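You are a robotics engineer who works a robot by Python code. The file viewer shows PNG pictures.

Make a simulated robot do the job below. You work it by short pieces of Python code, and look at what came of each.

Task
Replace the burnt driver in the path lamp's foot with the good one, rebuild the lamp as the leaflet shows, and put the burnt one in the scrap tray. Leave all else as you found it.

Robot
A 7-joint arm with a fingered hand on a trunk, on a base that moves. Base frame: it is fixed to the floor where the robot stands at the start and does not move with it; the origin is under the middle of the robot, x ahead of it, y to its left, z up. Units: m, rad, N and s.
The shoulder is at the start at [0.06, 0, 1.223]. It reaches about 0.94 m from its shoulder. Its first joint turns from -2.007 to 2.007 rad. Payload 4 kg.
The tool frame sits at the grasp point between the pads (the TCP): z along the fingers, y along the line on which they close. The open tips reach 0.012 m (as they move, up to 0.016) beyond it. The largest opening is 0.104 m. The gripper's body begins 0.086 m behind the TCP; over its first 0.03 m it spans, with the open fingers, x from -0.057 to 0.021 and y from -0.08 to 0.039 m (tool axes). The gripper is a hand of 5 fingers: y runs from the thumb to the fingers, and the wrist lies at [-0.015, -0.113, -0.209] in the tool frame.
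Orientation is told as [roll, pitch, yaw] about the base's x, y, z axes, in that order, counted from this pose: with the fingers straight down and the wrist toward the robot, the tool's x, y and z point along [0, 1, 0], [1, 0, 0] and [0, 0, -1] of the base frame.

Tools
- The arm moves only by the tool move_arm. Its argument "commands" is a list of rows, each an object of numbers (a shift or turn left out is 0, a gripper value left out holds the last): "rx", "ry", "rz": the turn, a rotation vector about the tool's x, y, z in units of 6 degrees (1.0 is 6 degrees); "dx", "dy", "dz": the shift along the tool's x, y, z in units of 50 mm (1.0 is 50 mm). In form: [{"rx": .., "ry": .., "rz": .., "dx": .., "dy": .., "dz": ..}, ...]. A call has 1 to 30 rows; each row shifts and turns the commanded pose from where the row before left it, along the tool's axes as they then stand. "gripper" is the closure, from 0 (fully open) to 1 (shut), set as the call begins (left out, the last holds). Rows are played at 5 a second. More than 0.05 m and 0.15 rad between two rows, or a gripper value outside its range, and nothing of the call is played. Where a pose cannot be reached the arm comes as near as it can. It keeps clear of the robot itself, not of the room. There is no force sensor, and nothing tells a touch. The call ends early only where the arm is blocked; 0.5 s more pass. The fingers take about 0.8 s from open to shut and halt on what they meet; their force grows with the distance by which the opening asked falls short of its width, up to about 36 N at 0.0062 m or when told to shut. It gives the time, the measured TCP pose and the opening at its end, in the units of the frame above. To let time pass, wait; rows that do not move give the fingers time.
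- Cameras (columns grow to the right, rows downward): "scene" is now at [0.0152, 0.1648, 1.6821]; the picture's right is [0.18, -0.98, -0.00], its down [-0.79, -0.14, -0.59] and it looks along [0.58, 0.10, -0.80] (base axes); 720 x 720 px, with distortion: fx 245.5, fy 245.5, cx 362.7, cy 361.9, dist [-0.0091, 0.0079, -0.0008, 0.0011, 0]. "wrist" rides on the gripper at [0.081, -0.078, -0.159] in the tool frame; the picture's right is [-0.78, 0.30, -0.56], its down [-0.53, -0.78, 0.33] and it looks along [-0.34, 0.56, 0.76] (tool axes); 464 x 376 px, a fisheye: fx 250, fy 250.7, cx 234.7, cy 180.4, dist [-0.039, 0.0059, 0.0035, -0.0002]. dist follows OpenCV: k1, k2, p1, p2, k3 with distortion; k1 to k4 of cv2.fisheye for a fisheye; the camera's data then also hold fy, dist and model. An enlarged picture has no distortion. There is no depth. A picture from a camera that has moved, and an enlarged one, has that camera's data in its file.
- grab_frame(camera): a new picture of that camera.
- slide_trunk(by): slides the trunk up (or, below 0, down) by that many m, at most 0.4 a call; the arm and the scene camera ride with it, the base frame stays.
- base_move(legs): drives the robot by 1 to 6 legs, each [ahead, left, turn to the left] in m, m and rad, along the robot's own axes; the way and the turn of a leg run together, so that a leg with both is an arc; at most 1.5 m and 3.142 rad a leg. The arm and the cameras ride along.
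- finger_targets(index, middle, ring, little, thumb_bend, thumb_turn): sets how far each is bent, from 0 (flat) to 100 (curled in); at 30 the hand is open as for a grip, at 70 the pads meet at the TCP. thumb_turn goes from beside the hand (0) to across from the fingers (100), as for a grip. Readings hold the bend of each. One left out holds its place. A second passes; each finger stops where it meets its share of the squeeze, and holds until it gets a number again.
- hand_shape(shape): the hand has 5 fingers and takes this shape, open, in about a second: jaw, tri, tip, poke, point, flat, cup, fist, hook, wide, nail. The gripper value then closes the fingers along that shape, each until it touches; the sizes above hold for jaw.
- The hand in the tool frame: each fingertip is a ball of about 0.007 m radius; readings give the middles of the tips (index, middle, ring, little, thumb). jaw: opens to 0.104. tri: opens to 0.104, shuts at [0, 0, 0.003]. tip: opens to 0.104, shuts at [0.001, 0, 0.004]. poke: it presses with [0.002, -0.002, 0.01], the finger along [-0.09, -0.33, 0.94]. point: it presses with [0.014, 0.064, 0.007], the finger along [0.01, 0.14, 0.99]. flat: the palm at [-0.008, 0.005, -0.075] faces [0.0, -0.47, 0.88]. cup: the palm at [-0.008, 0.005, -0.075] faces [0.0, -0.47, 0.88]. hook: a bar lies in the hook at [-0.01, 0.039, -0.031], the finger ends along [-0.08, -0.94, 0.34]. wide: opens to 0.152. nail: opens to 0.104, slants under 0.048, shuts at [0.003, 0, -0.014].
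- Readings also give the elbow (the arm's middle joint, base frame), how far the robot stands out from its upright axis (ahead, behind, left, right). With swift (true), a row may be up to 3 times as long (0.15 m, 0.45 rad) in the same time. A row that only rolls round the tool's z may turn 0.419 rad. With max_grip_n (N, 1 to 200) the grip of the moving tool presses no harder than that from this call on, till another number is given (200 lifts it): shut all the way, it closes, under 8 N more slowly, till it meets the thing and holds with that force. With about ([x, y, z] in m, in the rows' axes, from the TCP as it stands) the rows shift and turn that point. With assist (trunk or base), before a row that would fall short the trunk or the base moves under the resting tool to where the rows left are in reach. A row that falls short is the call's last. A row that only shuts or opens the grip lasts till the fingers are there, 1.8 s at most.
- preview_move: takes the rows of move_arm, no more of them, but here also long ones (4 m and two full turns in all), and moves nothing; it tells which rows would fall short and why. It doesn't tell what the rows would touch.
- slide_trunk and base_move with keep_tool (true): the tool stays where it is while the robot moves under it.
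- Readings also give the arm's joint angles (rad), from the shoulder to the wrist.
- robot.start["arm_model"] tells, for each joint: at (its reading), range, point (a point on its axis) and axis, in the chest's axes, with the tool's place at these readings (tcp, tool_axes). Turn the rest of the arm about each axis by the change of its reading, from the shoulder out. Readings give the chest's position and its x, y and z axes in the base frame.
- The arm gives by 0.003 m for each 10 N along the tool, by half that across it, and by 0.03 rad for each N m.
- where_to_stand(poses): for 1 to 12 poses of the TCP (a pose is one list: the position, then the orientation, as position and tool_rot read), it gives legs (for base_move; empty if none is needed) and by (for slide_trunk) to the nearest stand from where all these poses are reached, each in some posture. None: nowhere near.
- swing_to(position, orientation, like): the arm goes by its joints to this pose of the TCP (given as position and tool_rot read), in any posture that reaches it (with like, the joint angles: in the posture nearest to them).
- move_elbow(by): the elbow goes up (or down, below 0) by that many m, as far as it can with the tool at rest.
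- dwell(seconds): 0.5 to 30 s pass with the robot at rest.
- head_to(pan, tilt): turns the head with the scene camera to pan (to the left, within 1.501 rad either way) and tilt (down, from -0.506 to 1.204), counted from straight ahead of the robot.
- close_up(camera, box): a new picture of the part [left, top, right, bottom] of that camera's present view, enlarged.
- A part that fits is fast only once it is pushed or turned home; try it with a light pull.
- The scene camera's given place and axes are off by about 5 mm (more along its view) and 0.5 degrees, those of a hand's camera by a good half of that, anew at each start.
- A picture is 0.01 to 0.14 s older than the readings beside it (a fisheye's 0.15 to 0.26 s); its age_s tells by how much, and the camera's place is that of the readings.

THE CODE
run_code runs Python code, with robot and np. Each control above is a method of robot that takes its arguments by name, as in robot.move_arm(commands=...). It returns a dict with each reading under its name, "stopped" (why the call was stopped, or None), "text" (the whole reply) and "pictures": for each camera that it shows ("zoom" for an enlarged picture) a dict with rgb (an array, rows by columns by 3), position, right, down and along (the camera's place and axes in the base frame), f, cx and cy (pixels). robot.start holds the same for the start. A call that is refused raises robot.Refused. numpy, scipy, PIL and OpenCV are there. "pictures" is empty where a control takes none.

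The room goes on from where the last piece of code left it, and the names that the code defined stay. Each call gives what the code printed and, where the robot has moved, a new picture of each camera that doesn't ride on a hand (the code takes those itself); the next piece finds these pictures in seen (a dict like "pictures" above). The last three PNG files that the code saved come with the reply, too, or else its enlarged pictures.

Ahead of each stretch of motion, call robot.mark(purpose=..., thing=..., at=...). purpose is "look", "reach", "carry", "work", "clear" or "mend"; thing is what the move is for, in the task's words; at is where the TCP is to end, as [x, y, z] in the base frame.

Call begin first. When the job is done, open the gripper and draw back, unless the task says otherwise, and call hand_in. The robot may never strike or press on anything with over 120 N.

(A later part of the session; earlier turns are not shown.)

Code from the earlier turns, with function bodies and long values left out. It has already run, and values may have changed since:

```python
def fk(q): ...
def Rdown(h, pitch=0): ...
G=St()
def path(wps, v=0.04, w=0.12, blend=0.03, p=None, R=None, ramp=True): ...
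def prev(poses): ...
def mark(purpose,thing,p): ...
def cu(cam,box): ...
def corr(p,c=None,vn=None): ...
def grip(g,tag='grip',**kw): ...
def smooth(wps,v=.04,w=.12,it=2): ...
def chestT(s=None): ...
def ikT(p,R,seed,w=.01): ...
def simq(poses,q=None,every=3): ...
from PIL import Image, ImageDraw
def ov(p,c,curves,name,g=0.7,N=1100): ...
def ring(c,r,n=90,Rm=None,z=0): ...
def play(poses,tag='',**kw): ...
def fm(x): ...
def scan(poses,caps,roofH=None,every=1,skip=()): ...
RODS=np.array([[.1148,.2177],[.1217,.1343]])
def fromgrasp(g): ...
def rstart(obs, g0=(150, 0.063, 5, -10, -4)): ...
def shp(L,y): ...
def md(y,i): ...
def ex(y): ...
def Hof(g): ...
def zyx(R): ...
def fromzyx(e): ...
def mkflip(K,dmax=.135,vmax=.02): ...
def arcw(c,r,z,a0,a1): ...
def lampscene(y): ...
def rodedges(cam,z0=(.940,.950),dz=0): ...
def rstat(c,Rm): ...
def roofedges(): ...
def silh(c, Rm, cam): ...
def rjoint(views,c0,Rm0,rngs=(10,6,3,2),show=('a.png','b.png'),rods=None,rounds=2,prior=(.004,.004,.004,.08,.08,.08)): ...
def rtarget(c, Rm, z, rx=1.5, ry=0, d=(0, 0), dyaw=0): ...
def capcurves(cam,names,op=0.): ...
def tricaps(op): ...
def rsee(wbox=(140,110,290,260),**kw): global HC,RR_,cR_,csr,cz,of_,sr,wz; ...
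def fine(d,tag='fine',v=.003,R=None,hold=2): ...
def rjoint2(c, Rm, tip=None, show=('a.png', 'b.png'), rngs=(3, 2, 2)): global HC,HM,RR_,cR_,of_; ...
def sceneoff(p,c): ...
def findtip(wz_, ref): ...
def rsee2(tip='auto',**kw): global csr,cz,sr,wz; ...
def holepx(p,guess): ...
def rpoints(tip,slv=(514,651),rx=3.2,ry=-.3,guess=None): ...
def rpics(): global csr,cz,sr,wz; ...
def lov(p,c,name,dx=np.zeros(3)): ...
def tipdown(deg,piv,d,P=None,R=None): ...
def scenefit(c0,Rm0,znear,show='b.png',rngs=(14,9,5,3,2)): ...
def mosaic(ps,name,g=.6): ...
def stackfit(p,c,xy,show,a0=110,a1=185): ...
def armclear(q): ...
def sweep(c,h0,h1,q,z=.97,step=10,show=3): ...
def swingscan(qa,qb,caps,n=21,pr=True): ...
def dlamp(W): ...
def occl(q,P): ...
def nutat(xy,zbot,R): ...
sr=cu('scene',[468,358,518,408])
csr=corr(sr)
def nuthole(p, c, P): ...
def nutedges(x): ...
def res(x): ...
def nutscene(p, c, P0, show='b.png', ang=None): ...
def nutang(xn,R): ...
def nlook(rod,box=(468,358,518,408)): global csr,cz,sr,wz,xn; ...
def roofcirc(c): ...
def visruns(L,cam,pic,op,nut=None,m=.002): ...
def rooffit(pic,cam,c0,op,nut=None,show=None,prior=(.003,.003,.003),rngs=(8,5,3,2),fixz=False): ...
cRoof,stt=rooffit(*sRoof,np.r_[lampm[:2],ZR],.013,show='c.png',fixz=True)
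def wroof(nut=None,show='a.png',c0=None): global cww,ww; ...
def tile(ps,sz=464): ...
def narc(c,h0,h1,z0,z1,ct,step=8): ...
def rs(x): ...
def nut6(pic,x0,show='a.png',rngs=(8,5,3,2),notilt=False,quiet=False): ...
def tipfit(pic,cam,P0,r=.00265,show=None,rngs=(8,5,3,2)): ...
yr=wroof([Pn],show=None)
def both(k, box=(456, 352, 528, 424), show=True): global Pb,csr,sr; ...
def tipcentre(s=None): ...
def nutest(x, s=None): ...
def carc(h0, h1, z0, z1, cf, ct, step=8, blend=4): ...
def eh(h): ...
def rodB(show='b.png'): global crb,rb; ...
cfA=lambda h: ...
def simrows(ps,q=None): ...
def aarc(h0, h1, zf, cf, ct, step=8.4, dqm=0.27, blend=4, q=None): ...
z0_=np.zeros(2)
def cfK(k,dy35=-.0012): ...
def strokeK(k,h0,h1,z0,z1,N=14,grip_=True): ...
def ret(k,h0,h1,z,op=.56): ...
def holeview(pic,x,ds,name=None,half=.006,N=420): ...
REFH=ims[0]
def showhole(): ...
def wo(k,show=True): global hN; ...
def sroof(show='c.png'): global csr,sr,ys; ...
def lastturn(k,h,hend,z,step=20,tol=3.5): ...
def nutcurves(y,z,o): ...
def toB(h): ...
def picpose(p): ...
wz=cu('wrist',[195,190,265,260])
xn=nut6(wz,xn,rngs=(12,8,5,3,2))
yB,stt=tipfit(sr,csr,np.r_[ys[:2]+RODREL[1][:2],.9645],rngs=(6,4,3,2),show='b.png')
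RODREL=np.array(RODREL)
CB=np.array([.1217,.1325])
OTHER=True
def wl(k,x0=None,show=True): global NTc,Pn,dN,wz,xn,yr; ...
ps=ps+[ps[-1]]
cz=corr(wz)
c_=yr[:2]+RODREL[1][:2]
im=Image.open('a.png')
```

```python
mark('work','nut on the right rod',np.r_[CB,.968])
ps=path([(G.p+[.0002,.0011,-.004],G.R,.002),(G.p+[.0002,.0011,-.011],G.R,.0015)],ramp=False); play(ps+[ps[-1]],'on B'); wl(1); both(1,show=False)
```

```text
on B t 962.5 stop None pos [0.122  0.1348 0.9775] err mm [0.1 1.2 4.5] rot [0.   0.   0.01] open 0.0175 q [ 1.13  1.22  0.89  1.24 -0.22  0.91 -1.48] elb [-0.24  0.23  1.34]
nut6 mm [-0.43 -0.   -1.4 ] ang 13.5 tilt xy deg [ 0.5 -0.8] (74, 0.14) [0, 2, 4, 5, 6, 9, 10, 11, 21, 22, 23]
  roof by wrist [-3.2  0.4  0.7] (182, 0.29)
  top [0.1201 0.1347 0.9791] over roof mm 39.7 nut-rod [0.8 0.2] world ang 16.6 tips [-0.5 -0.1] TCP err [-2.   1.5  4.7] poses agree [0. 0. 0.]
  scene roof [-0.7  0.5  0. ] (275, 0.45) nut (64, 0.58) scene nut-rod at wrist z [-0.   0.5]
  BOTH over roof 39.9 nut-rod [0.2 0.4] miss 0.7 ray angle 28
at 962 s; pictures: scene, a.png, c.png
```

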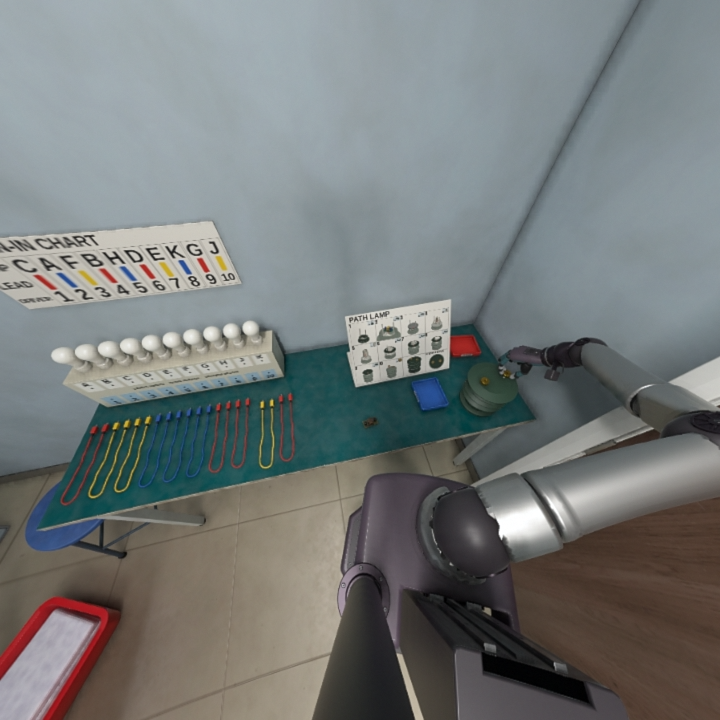

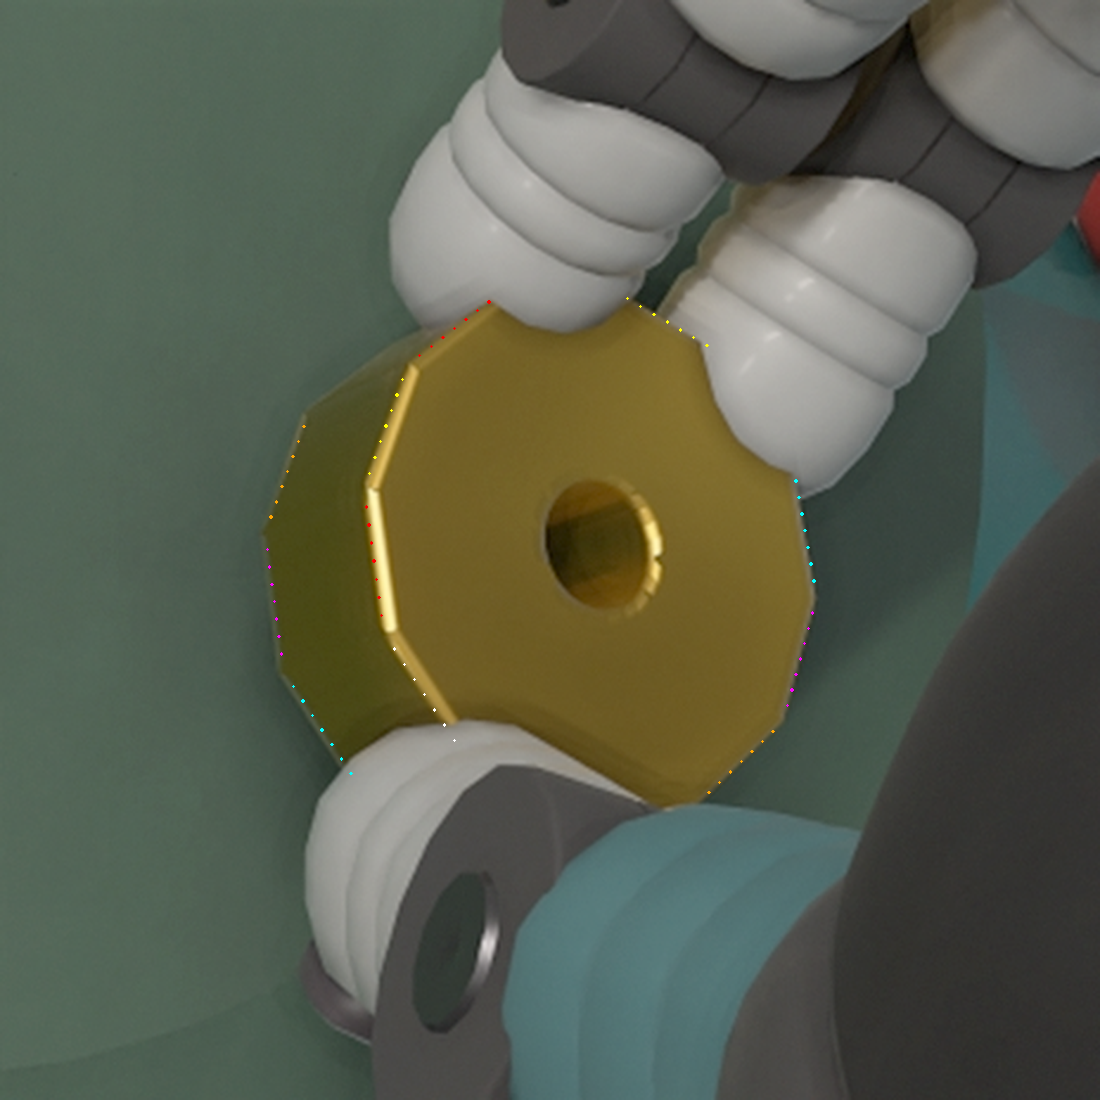

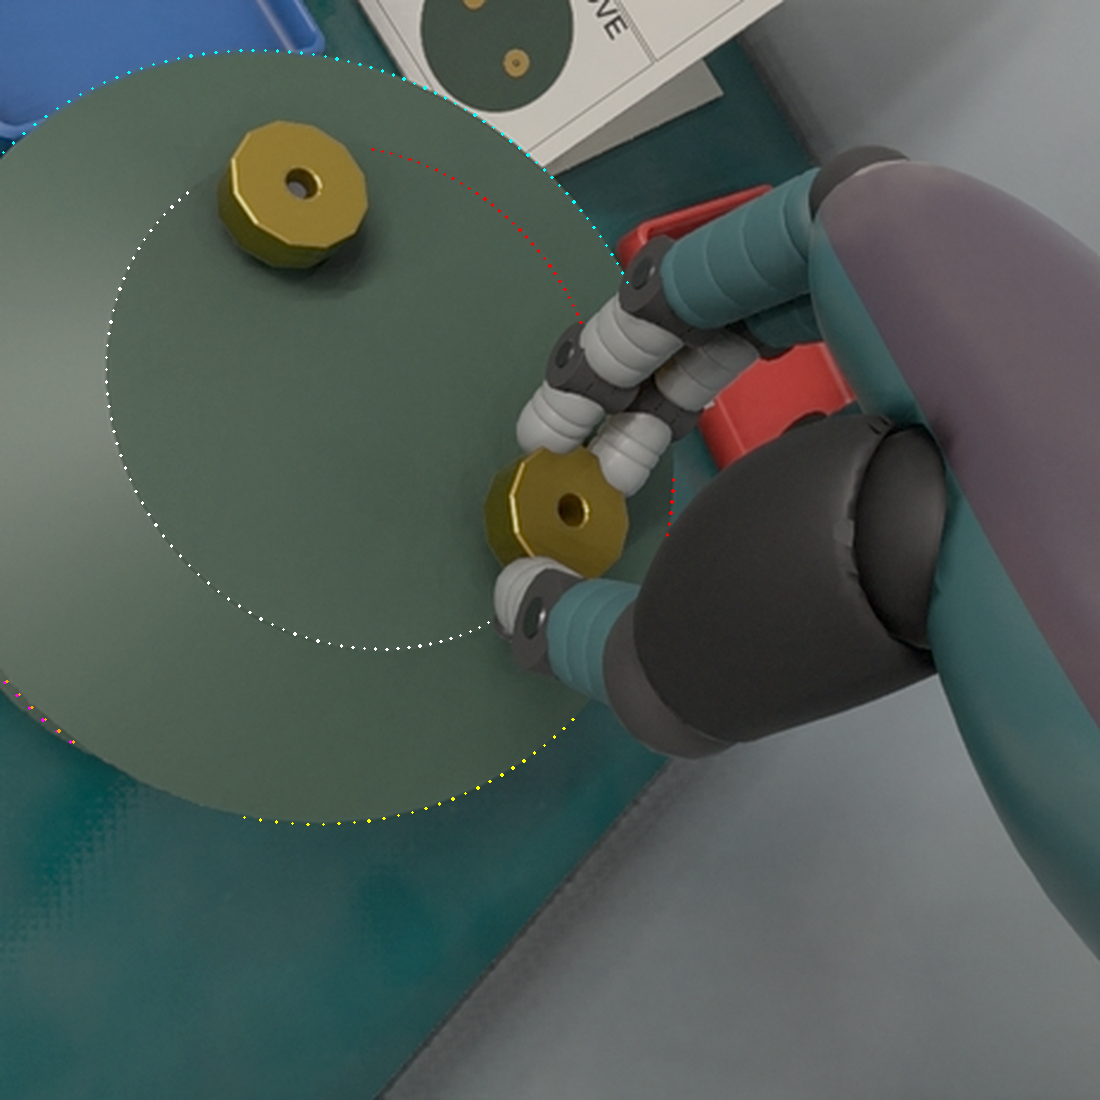

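```python
ps=path([(G.p+[0,0,-.0075],G.R,.0015)],ramp=False); play(ps+[ps[-1]],'on B2'); wl(1); both(1,show=False)
```

```text
on B2 t 963.7 stop None pos [0.1223 0.1332 0.9717] err mm [ 0.4 -0.4  6.2] rot [-0.02 -0.08  0.01] open 0.0176 q [ 1.12  1.23  0.88  1.23 -0.22  0.9  -1.49] elb [-0.24  0.23  1.34]
nut6 mm [-0.09 -0.41 -1.52] ang 16.7 tilt xy deg [-0.7 -0.8] (74, 0.23) [0, 2, 4, 5, 6, 9, 10, 11, 21, 22, 23]
  roof by wrist [-1.9 -0.3  1.4] (172, 0.29)
  top [0.1216 0.1334 0.9734] over roof mm 33.3 nut-rod [ 1.  -0.4] world ang 13.3 tips [-1.1 -0.4] TCP err [-0.   0.1  6.4] poses agree [0. 0. 0.]
  scene roof [-0.7  0.4  0. ] (272, 0.52) nut (64, 0.49) scene nut-rod at wrist z [ 0.5 -1.1]
  BOTH over roof 34.5 nut-rod [-0.  -0.1] miss 0.2 ray angle 28
at 964 s; pictures: scene, a.png, c.png
```

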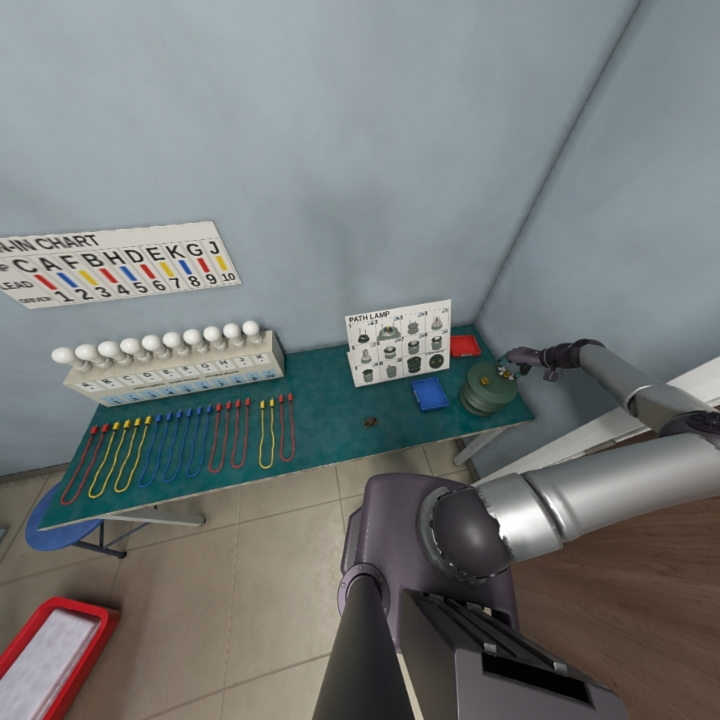

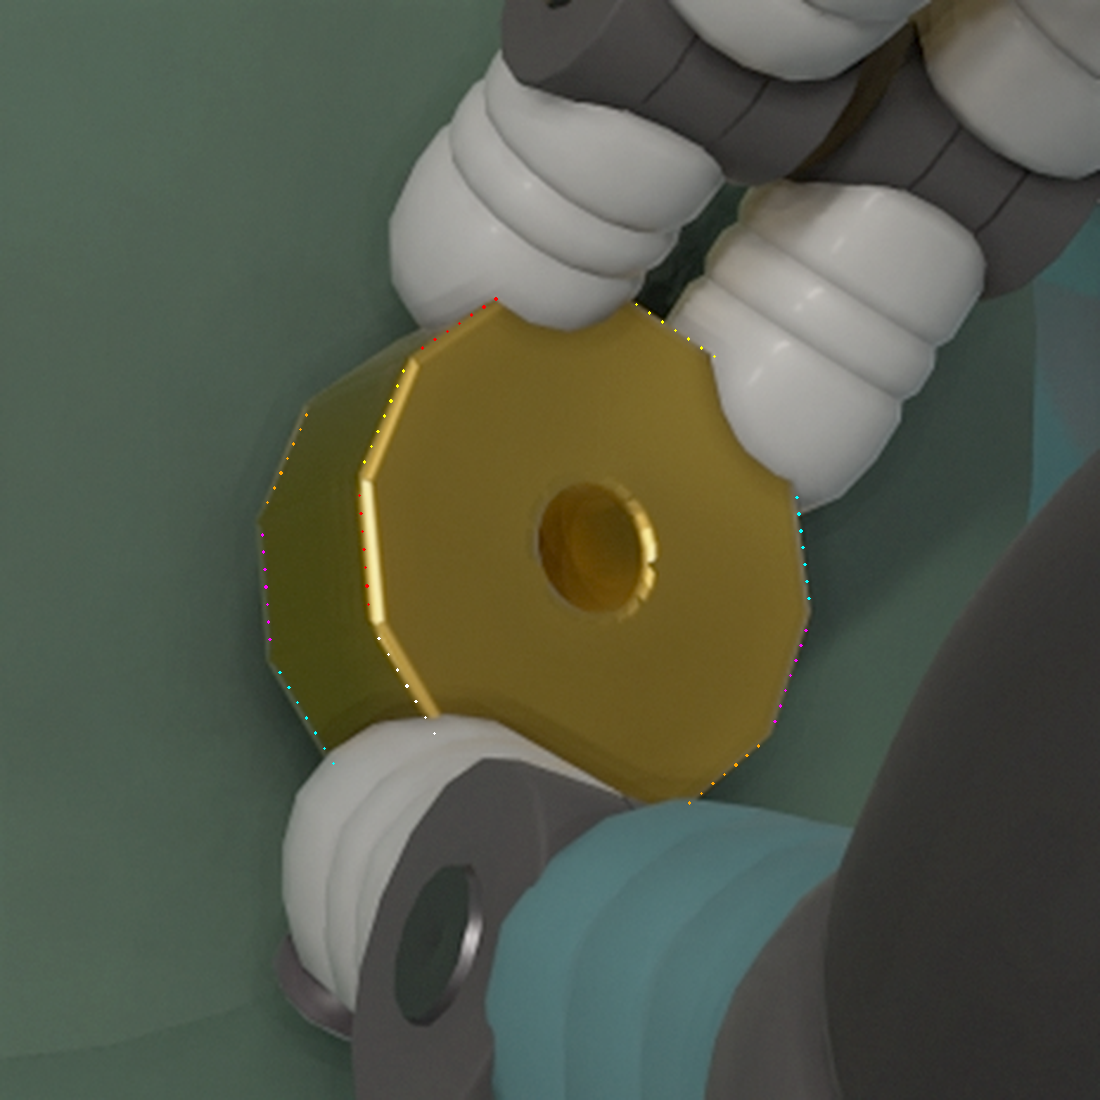

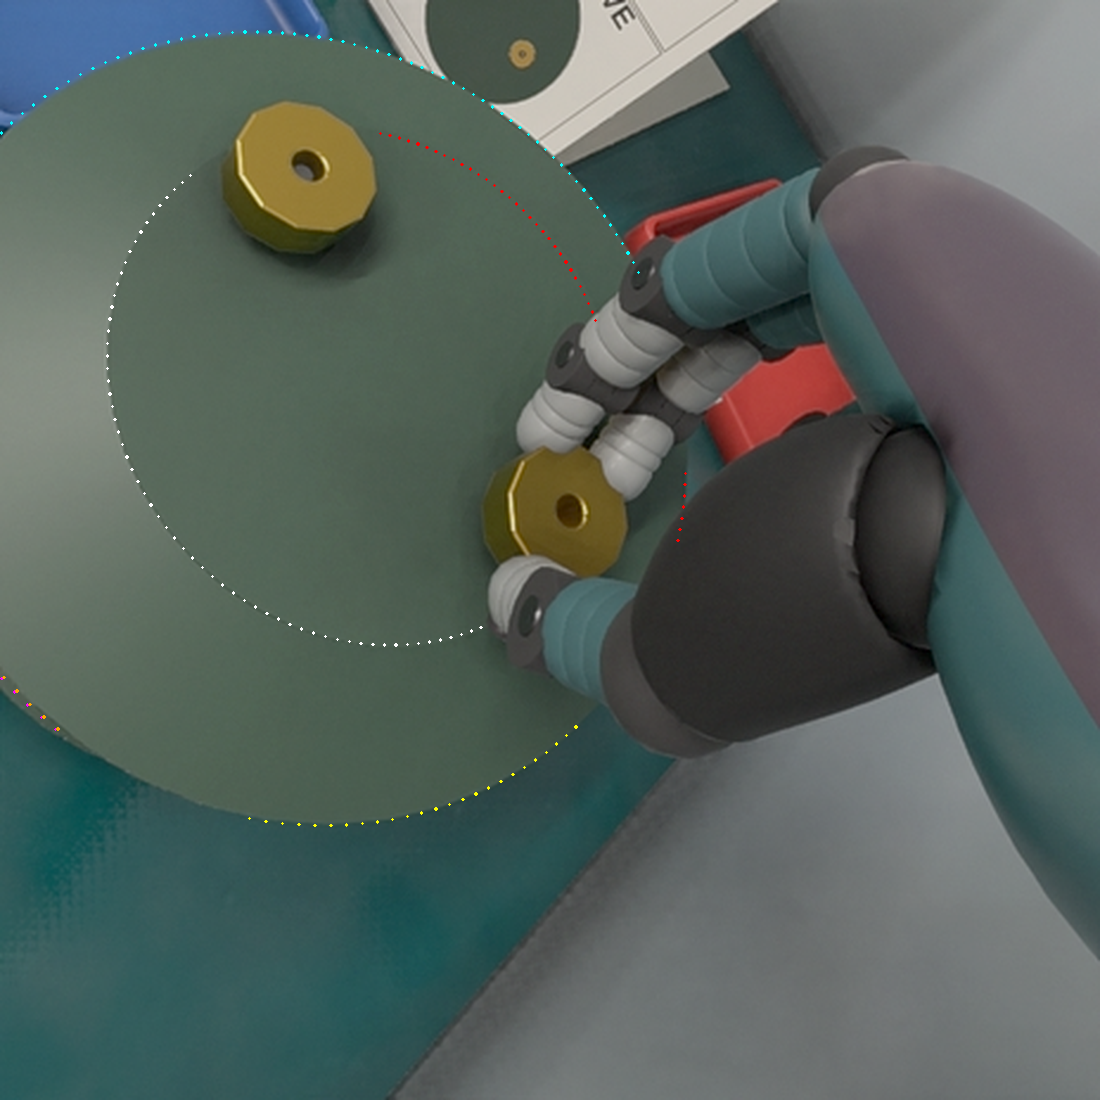

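```python
CB=np.array([.1219,.133])
ps=aarc(30,-180,lambda a:.9655+.0005*a,cfK(1,.0005),z0_,step=8.4,dqm=.3); print(len(ps),simrows(ps)); prev(ps[:30]); scan(ps,tricaps(.045),skip=('roof',))
q=simq(ps,every=3)
```

```text
26 (array([-0.08,  1.53, -1.28,  0.81,  0.77,  1.7 ,  2.07]), np.float64(0.23))
every row is in reach
fingertips at the last pose, as now bent (base frame): [[0.759, -0.08, 0.965], [0.746, -0.069, 0.965], [0.749, -0.043, 1.035], [0.742, -0.033, 1.04], [0.777, -0.052, 0.966]]
{'lamp': (2.3, 'itip', 0), 'rods': (18.2, 'ttip', 11), 'wall': (46.0, 'cam', 25)}
0 [0.122 0.134 0.966] [ 1.13  1.23  0.87  1.25 -0.21  0.84 -1.44] 0.0 elb [-0.24  0.23  1.34] wr [0.03 0.07 1.17]
3 [0.122 0.133 0.966] [ 1.12  1.09  0.75  1.47 -0.11  0.45 -1.11] 0.0 elb [-0.24  0.25  1.39] wr [0.01 0.12 1.17]
6 [0.122 0.133 0.966] [ 0.93  0.92  0.49  1.64  0.07  0.12 -0.76] 0.0 elb [-0.19  0.29  1.43] wr [0.01 0.17 1.17]
9 [0.122 0.133 0.966] [ 0.51  0.82  0.03  1.71  0.42 -0.04 -0.43] 0.0 elb [-0.1   0.36  1.46] wr [0.04 0.21 1.17]
12 [0.122 0.133 0.966] [-0.08  0.95 -0.63  1.68  0.74  0.12  0.02] 0.0 elb [0.01 0.47 1.43] wr [0.08 0.24 1.17]
15 [0.122 0.133 0.966] [-0.37  1.24 -1.06  1.56  0.77  0.52  0.66] 0.0 elb [0.07 0.55 1.34] wr [0.13 0.25 1.17]
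18 [0.122 0.133 0.966] [-0.38  1.41 -1.23  1.36  0.72  0.93  1.17] 0.0 elb [0.09 0.56 1.28] wr [0.18 0.23 1.17]
21 [0.122 0.133 0.966] [-0.27  1.49 -1.28  1.12  0.71  1.31  1.59] 0.0 elb [0.09 0.52 1.25] wr [0.21 0.2  1.17]
24 [0.122 0.133 0.966] [-0.11  1.52 -1.28  0.85  0.75  1.65  2.  ] 0.0 elb [0.08 0.46 1.24] wr [0.23 0.16 1.17]
25 [0.122 0.133 0.966] [-0.08  1.53 -1.28  0.81  0.77  1.7   2.07] 0.0 elb [0.08 0.45 1.24] wr [0.23 0.15 1.18]
at 964 s; pictures: scene
```

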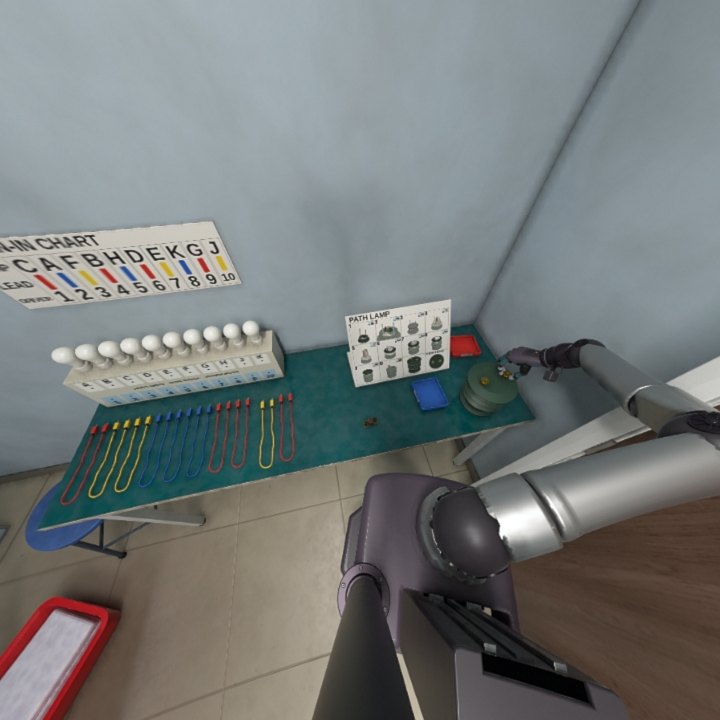

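```python
mark('work','nut on the right rod',ps[-1][0])
play(ps,'strokeB1'); wl(1,show=False)
fine([0,0,.0065],v=.0022,hold=1); wl(1)
```

```text
strokeB1 t 969.5 stop None pos [0.1222 0.1356 0.9698] err mm [0.3 2.6 3.8] rot [0.23 0.23 0.08] open 0.0176 q [-0.09  1.52 -1.29  0.84  0.76  1.7   2.05] elb [0.08 0.46 1.24]
nut6 mm [ 1.55 -1.49 -3.85] ang 17.8 tilt xy deg [2.  4.4] (68, 0.37) [0, 2, 4, 5, 6, 9, 10, 11, 21, 22, 23]
  roof by wrist [ 0.7 -1.9  0.4] (203, 0.44)
  top [0.124  0.1321 0.9745] over roof mm 35.4 nut-rod [ 0.8 -0.2] world ang 12.4 tips [ 1.7 -0.3] TCP err [0.6 0.6 4.7] poses agree [0. 0. 0.]
fine t 970.3 stop None pos [0.1227 0.1333 0.9721] err mm [ 0.8  0.3 -0.4] rot [ 0.34  0.29 -0.03] open 0.0171 q [-0.1   1.52 -1.31  0.84  0.79  1.72  2.04] elb [0.08 0.46 1.24]
nut6 mm [ 1.49 -1.59 -3.07] ang 19.5 tilt xy deg [3.3 4.8] (69, 0.46) [0, 2, 3, 4, 5, 6, 9, 10, 11, 21, 22, 23]
  roof by wrist [ 1.5 -1.6  1.7] (208, 0.46)
  top [0.1252 0.1322 0.9761] over roof mm 35.7 nut-rod [ 1.3 -0.3] world ang 10.6 tips [0.2 0. ] TCP err [1.7 0.7 0.6] poses agree [0. 0. 0.]
at 970 s; pictures: scene, a.png, c.png
```

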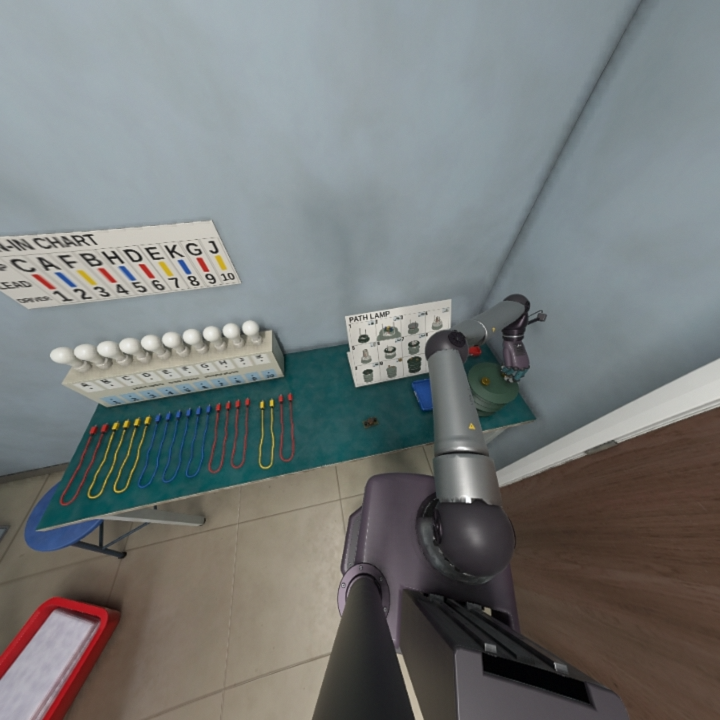

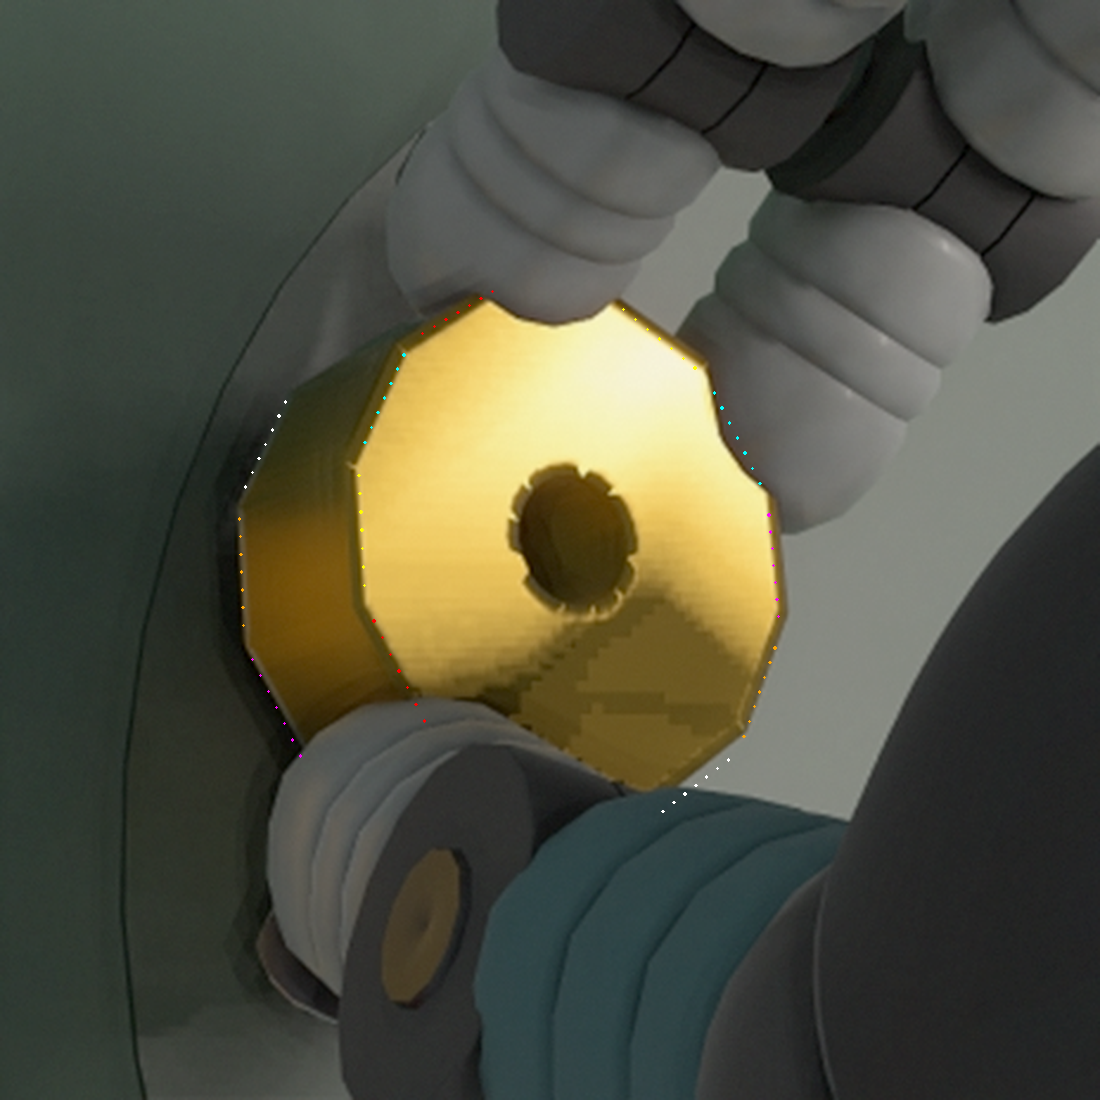

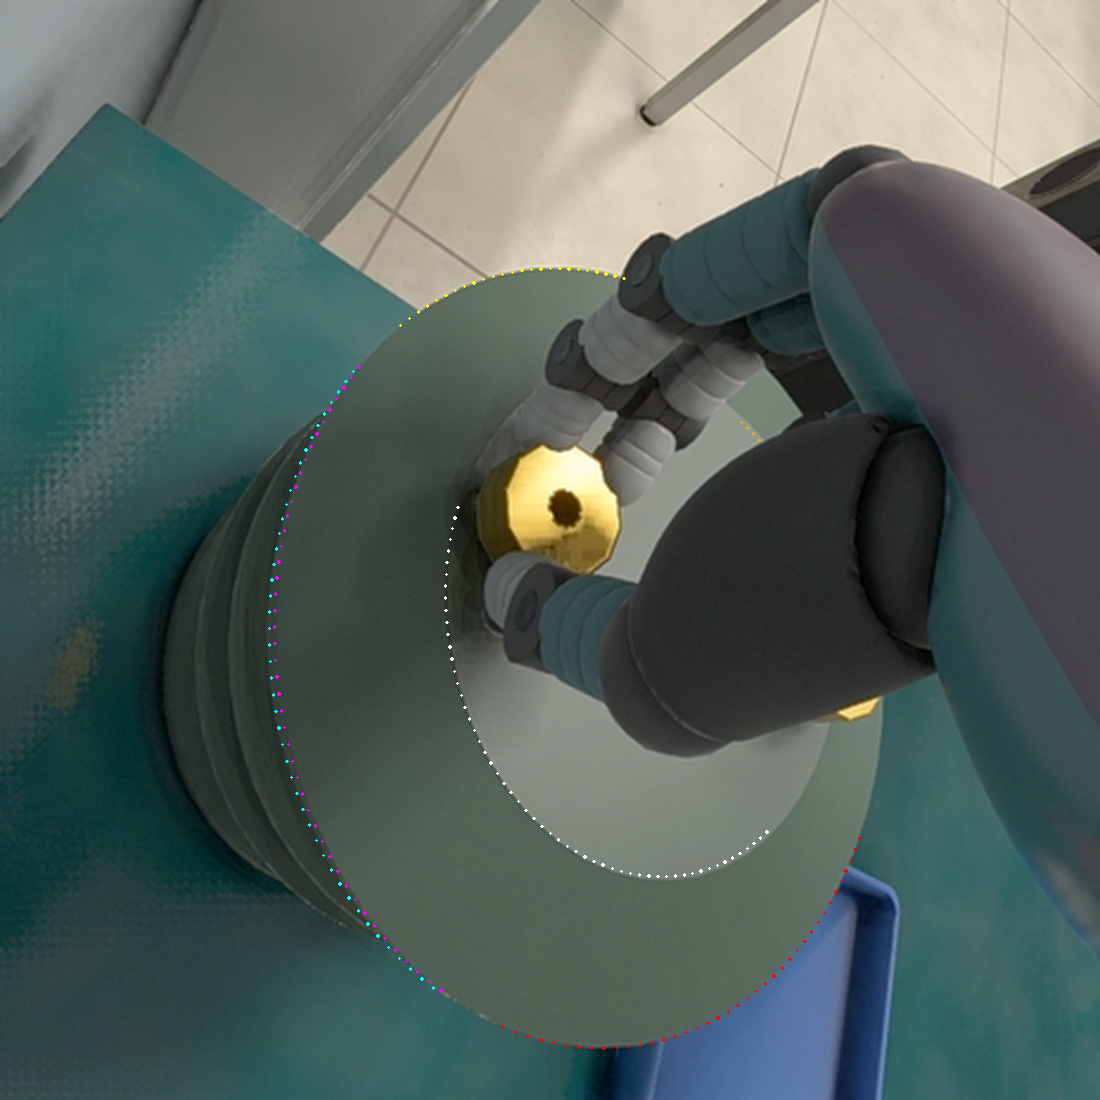

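```python
def retposes(k,h0,h1,z):
    return aarc(h0,h1,lambda a:z+.003*min(1,4*np.sin(np.pi*a)**1.0) if 0<a<1 else z,cfK(k,0),z0_,step=8.4,dqm=.33)
def checkq(ps):
    q=np.array(G.s['joint angles']); mx=0; wall=9; ely=9
    for p_,R_ in ps:
        q1,e=ikT(p_,R_,q); mx=max(mx,np.abs(q1-q).max()); q=q1; wall=min(wall,armclear(q)); ely=min(ely,(G.cR@fk(q)[2][3]+chestT())[1])
    print('  rows',len(ps),'end q',q.round(2),'dq',round(mx,2),'wall',round(wall,3),'elbow Y min',round(ely,2)); return mx<.45 and wall>.03 and ely>.2
ok=checkq(retposes(1,-180,30,.9685))
if ok:
    ret(1,-180,30,.9685); wo(1); showhole()
```

```text
rows 26 end q [ 1.12  1.25  0.89  1.21 -0.23  0.91 -1.48] dq 0.22 wall 0.038 elbow Y min 0.23
return t 977.2 stop None pos [0.1221 0.1334 0.9722] err mm [0.2 0.4 3.7] rot [ 0.33 -0.01 -0.1 ] open 0.0467 q [ 1.11  1.21  0.85  1.23 -0.17  0.9  -1.52] elb [-0.23  0.23  1.35]
nut mm [-1.39 -0.36  1.05] ang 17.3 n 351 rms 0.25
nut6 mm [-0.68 -1.1  -0.56] ang 17.4 tilt xy deg [-0.4 -0.8] (110, 0.23) [0, 1, 2, 3, 4, 5, 6, 7, 8, 9, 10, 11, 20, 21, 22, 23]
  roof by wrist [-2.4 -1.4  1.9] (169, 0.43)
  top [0.1209 0.1322 0.9737] over roof mm 33.0 nut-rod [ 0.8 -0.4] world ang 12.5 tips [-2.3 -0.2] TCP err [-0.4  0.3  4.7] poses agree [0. 0. 0.]
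  height by ray 34.4  nut-TCP world [-1.2 -1.2  1.5]
at 977 s; pictures: scene, a.png, c.png, b.png
```

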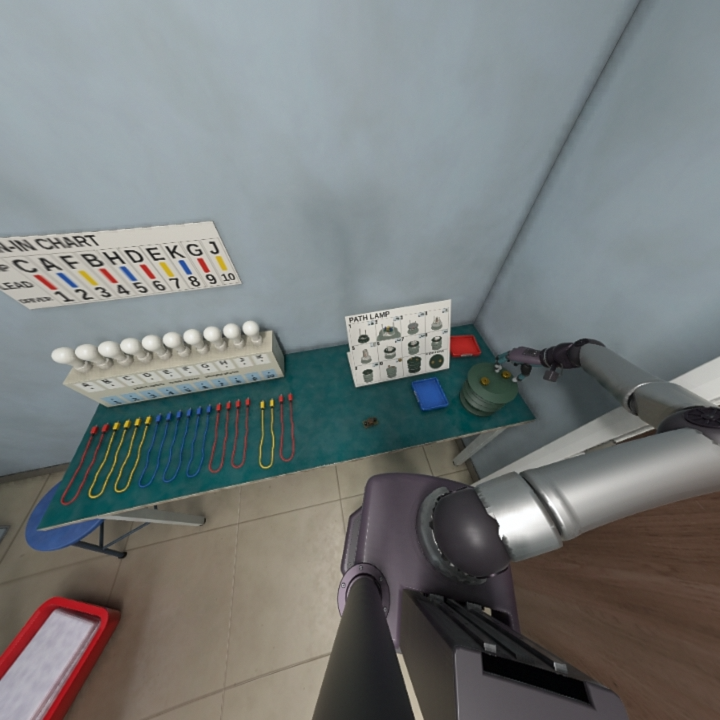

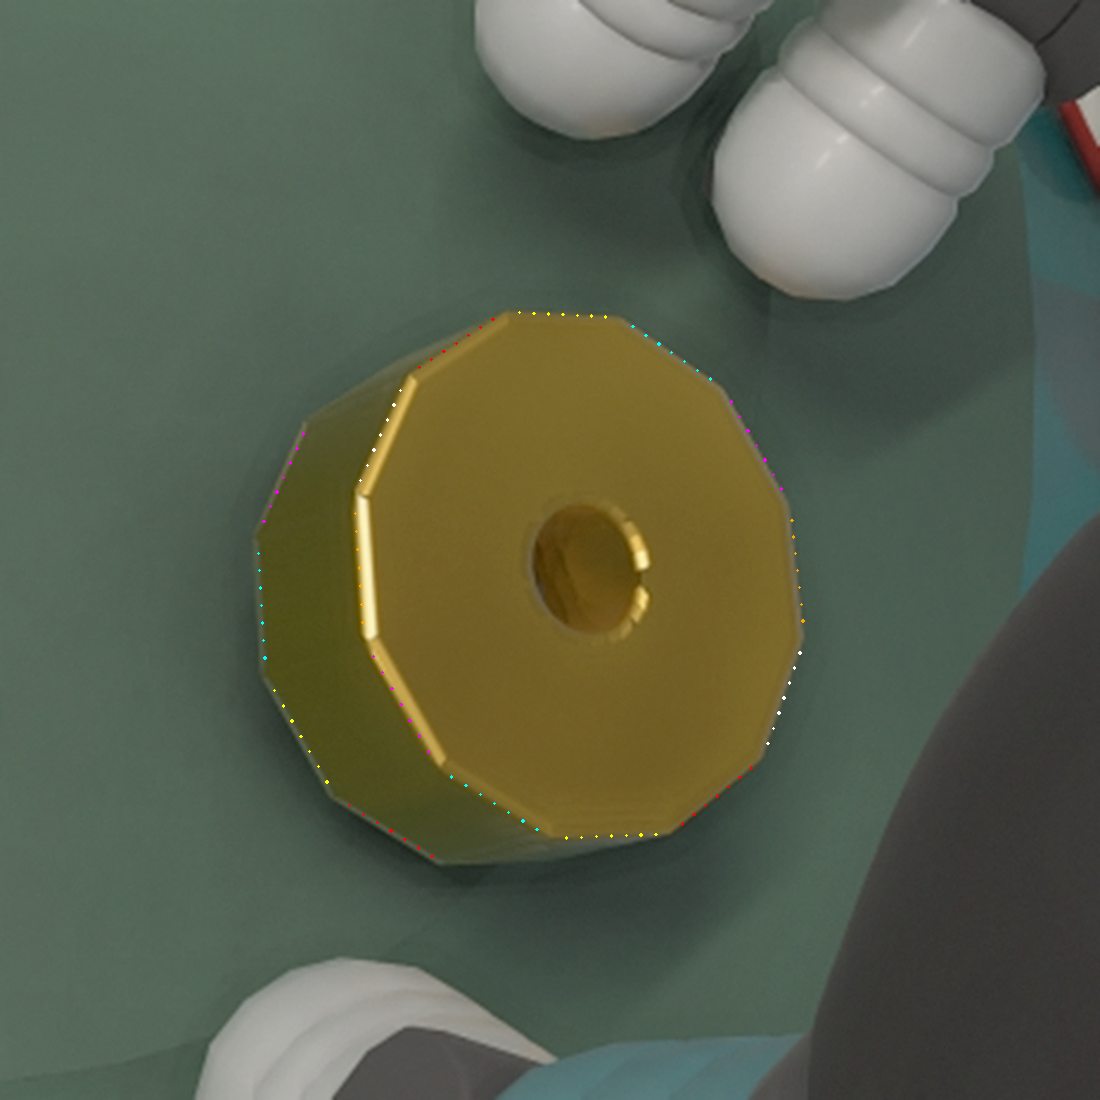

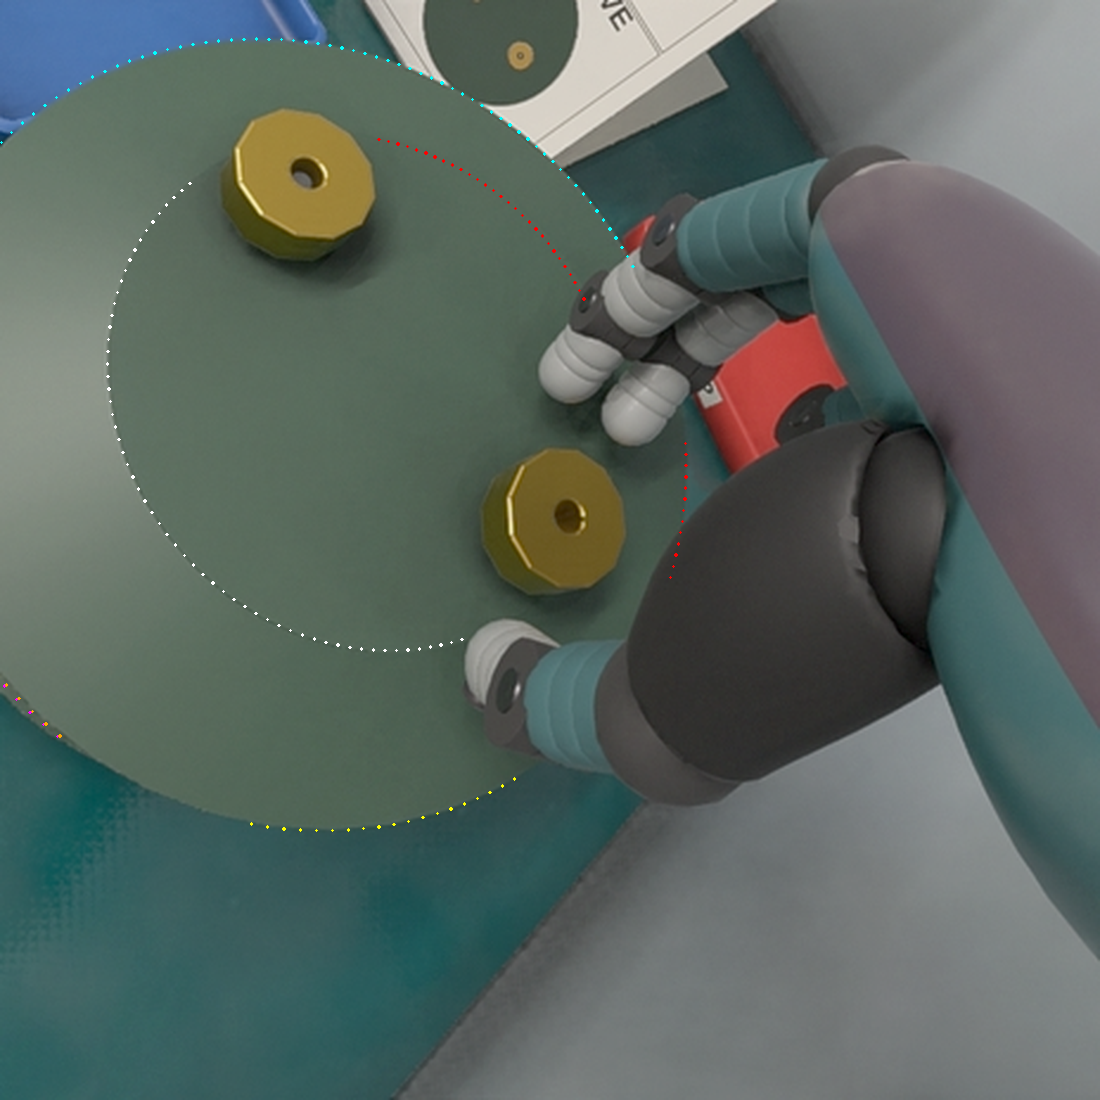

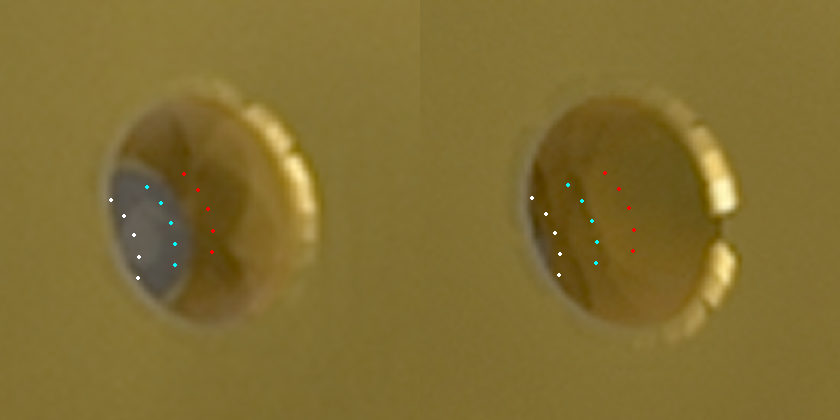

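```python
CB=np.array([.1219,.1326]); hs_=[]; z=.9677
def cycleB(z):
    if not checkq(aarc(30,-180,lambda a:z,cfK(1,.0003),z0_,step=8.4,dqm=.33)): return False
    strokeK(1,30,-180,z,z+.0004,N=16)
    if not checkq(retposes(1,-180,30,z-.0005)): return False
    ret(1,-180,30,z-.0005); wo(1,show=False); hs_.append(holeview(wz,xn,[.003,.005,.007]))
    return abs(np.degrees(xn[3])%30-15)<5 and np.linalg.norm(xn[:2]-[.0005,-.001])<.0028 and np.linalg.norm(yr[:2]-cRoof[:2])<.0045
for i in range(3):
    ok=cycleB(z); z-=.00055; print(ok)
    if not ok: break
W=Image.new('RGB',(420*(len(hs_)+1),420)); W.paste(REFH,(0,0))
for i,m in enumerate(hs_): W.paste(m,(420*(i+1),0))
W.save('b.png'); sroof()
```

```text
rows 26 end q [-0.08  1.53 -1.29  0.81  0.78  1.71  2.06] dq 0.24 wall 0.045 elbow Y min 0.23
stroke t 984.0 stop None pos [0.1221 0.1332 0.9716] err mm [0.2 0.6 3.5] rot [-0.23  0.46 -0.38] open 0.0179 q [-0.1   1.53 -1.32  0.84  0.79  1.72  2.05] elb [0.08 0.46 1.24]
  rows 26 end q [ 1.12  1.25  0.89  1.21 -0.23  0.91 -1.49] dq 0.22 wall 0.038 elbow Y min 0.23
return t 990.8 stop None pos [0.1216 0.1338 0.9708] err mm [-0.3  1.2  3.6] rot [ 0.11 -0.07 -0.1 ] open 0.0454 q [ 1.09  1.19  0.8   1.24 -0.1   0.89 -1.55] elb [-0.23  0.24  1.35]
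nut mm [-1.09 -0.27 -0.34] ang 15.2 n 351 rms 0.23
nut6 mm [-0.3  -1.14 -2.1 ] ang 15.4 tilt xy deg [-0.5 -0.5] (112, 0.25) [0, 1, 2, 3, 4, 5, 6, 7, 8, 9, 10, 11, 20, 21, 22, 23]
  roof by wrist [-3.  -0.6  1.9] (167, 0.27)
  top [0.1203 0.1332 0.9735] over roof mm 32.8 nut-rod [ 0.8 -0.3] world ang 14.6 tips [-0.2  0.1] TCP err [-0.8  1.4  4.2] poses agree [0. 0. 0.]
  height by ray 34.0  nut-TCP world [-1.4 -0.6  2.7]
True
  rows 26 end q [-0.08  1.54 -1.31  0.81  0.8   1.71  2.06] dq 0.24 wall 0.045 elbow Y min 0.24
stroke t 997.8 stop None pos [0.1212 0.1321 0.9712] err mm [-0.7 -0.5  3.7] rot [-0.63  0.29 -0.2 ] open 0.0173 q [-0.11  1.54 -1.34  0.85  0.81  1.71  2.04] elb [0.08 0.46 1.23]
  rows 26 end q [ 1.1   1.23  0.85  1.21 -0.18  0.91 -1.51] dq 0.23 wall 0.038 elbow Y min 0.23
return t 1004.6 stop None pos [0.1223 0.1327 0.9685] err mm [0.4 0.1 1.9] rot [-0.08  0.02 -0.22] open 0.0469 q [ 1.05  1.17  0.72  1.23 -0.01  0.89 -1.61] elb [-0.21  0.24  1.36]
nut mm [-0.02 -0.31 -1.44] ang 15.0 n 356 rms 0.24
nut6 mm [ 0.77 -1.2  -3.21] ang 15.4 tilt xy deg [-0.5 -0.7] (112, 0.27) [0, 1, 2, 3, 4, 5, 6, 7, 8, 9, 10, 11, 20, 21, 22, 23]
  roof by wrist [-3.7 -0.2  1.8] (162, 0.47)
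  top [0.1197 0.1336 0.9728] over roof mm 32.2 nut-rod [ 1.  -0.3] world ang 14.6 tips [0.1 0.3] TCP err [-0.8  0.9  2.9] poses agree [0. 0. 0.]
  height by ray 33.6  nut-TCP world [-2.5  0.8  4.3]
True
  rows 26 end q [-0.08  1.55 -1.34  0.81  0.82  1.72  2.05] dq 0.26 wall 0.045 elbow Y min 0.24
stroke t 1011.7 stop None pos [0.1224 0.1344 0.9694] err mm [0.5 1.8 2.4] rot [-0.11  0.11 -0.03] open 0.0212 q [-0.11  1.57 -1.39  0.84  0.87  1.73  2.02] elb [0.08 0.46 1.23]
  rows 26 end q [ 1.05  1.18  0.73  1.21 -0.03  0.9  -1.6 ] dq 0.27 wall 0.038 elbow Y min 0.24
return t 1018.6 stop None pos [0.1221 0.1346 0.9689] err mm [0.2 2.  2.8] rot [-0.26 -0.01 -0.16] open 0.0467 q [ 1.01  1.13  0.64  1.24  0.1   0.88 -1.67] elb [-0.2   0.24  1.37]
nut mm [-1.04 -0.13 -1.32] ang 13.3 n 357 rms 0.24
nut6 mm [ 0.18 -1.44 -3.91] ang 13.8 tilt xy deg [-0.4  0.2] (110, 0.31) [0, 1, 2, 3, 4, 5, 6, 7, 8, 9, 10, 11, 20, 21, 22, 23]
  roof by wrist [-1.  -0.3  2.3] (160, 0.27)
  top [0.1215 0.1336 0.9738] over roof mm 32.6 nut-rod [ 0.  -0.2] world ang 16.1 tips [-0.8 -0.3] TCP err [0.9 1.5 3.8] poses agree [0. 0. 0.]
  height by ray 32.7  nut-TCP world [-0.6 -1.   4.9]
True
  scene roof [-0.7  0.5  0. ] (281, 0.5)
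at 1019 s; pictures: scene, b.png, c.png
```

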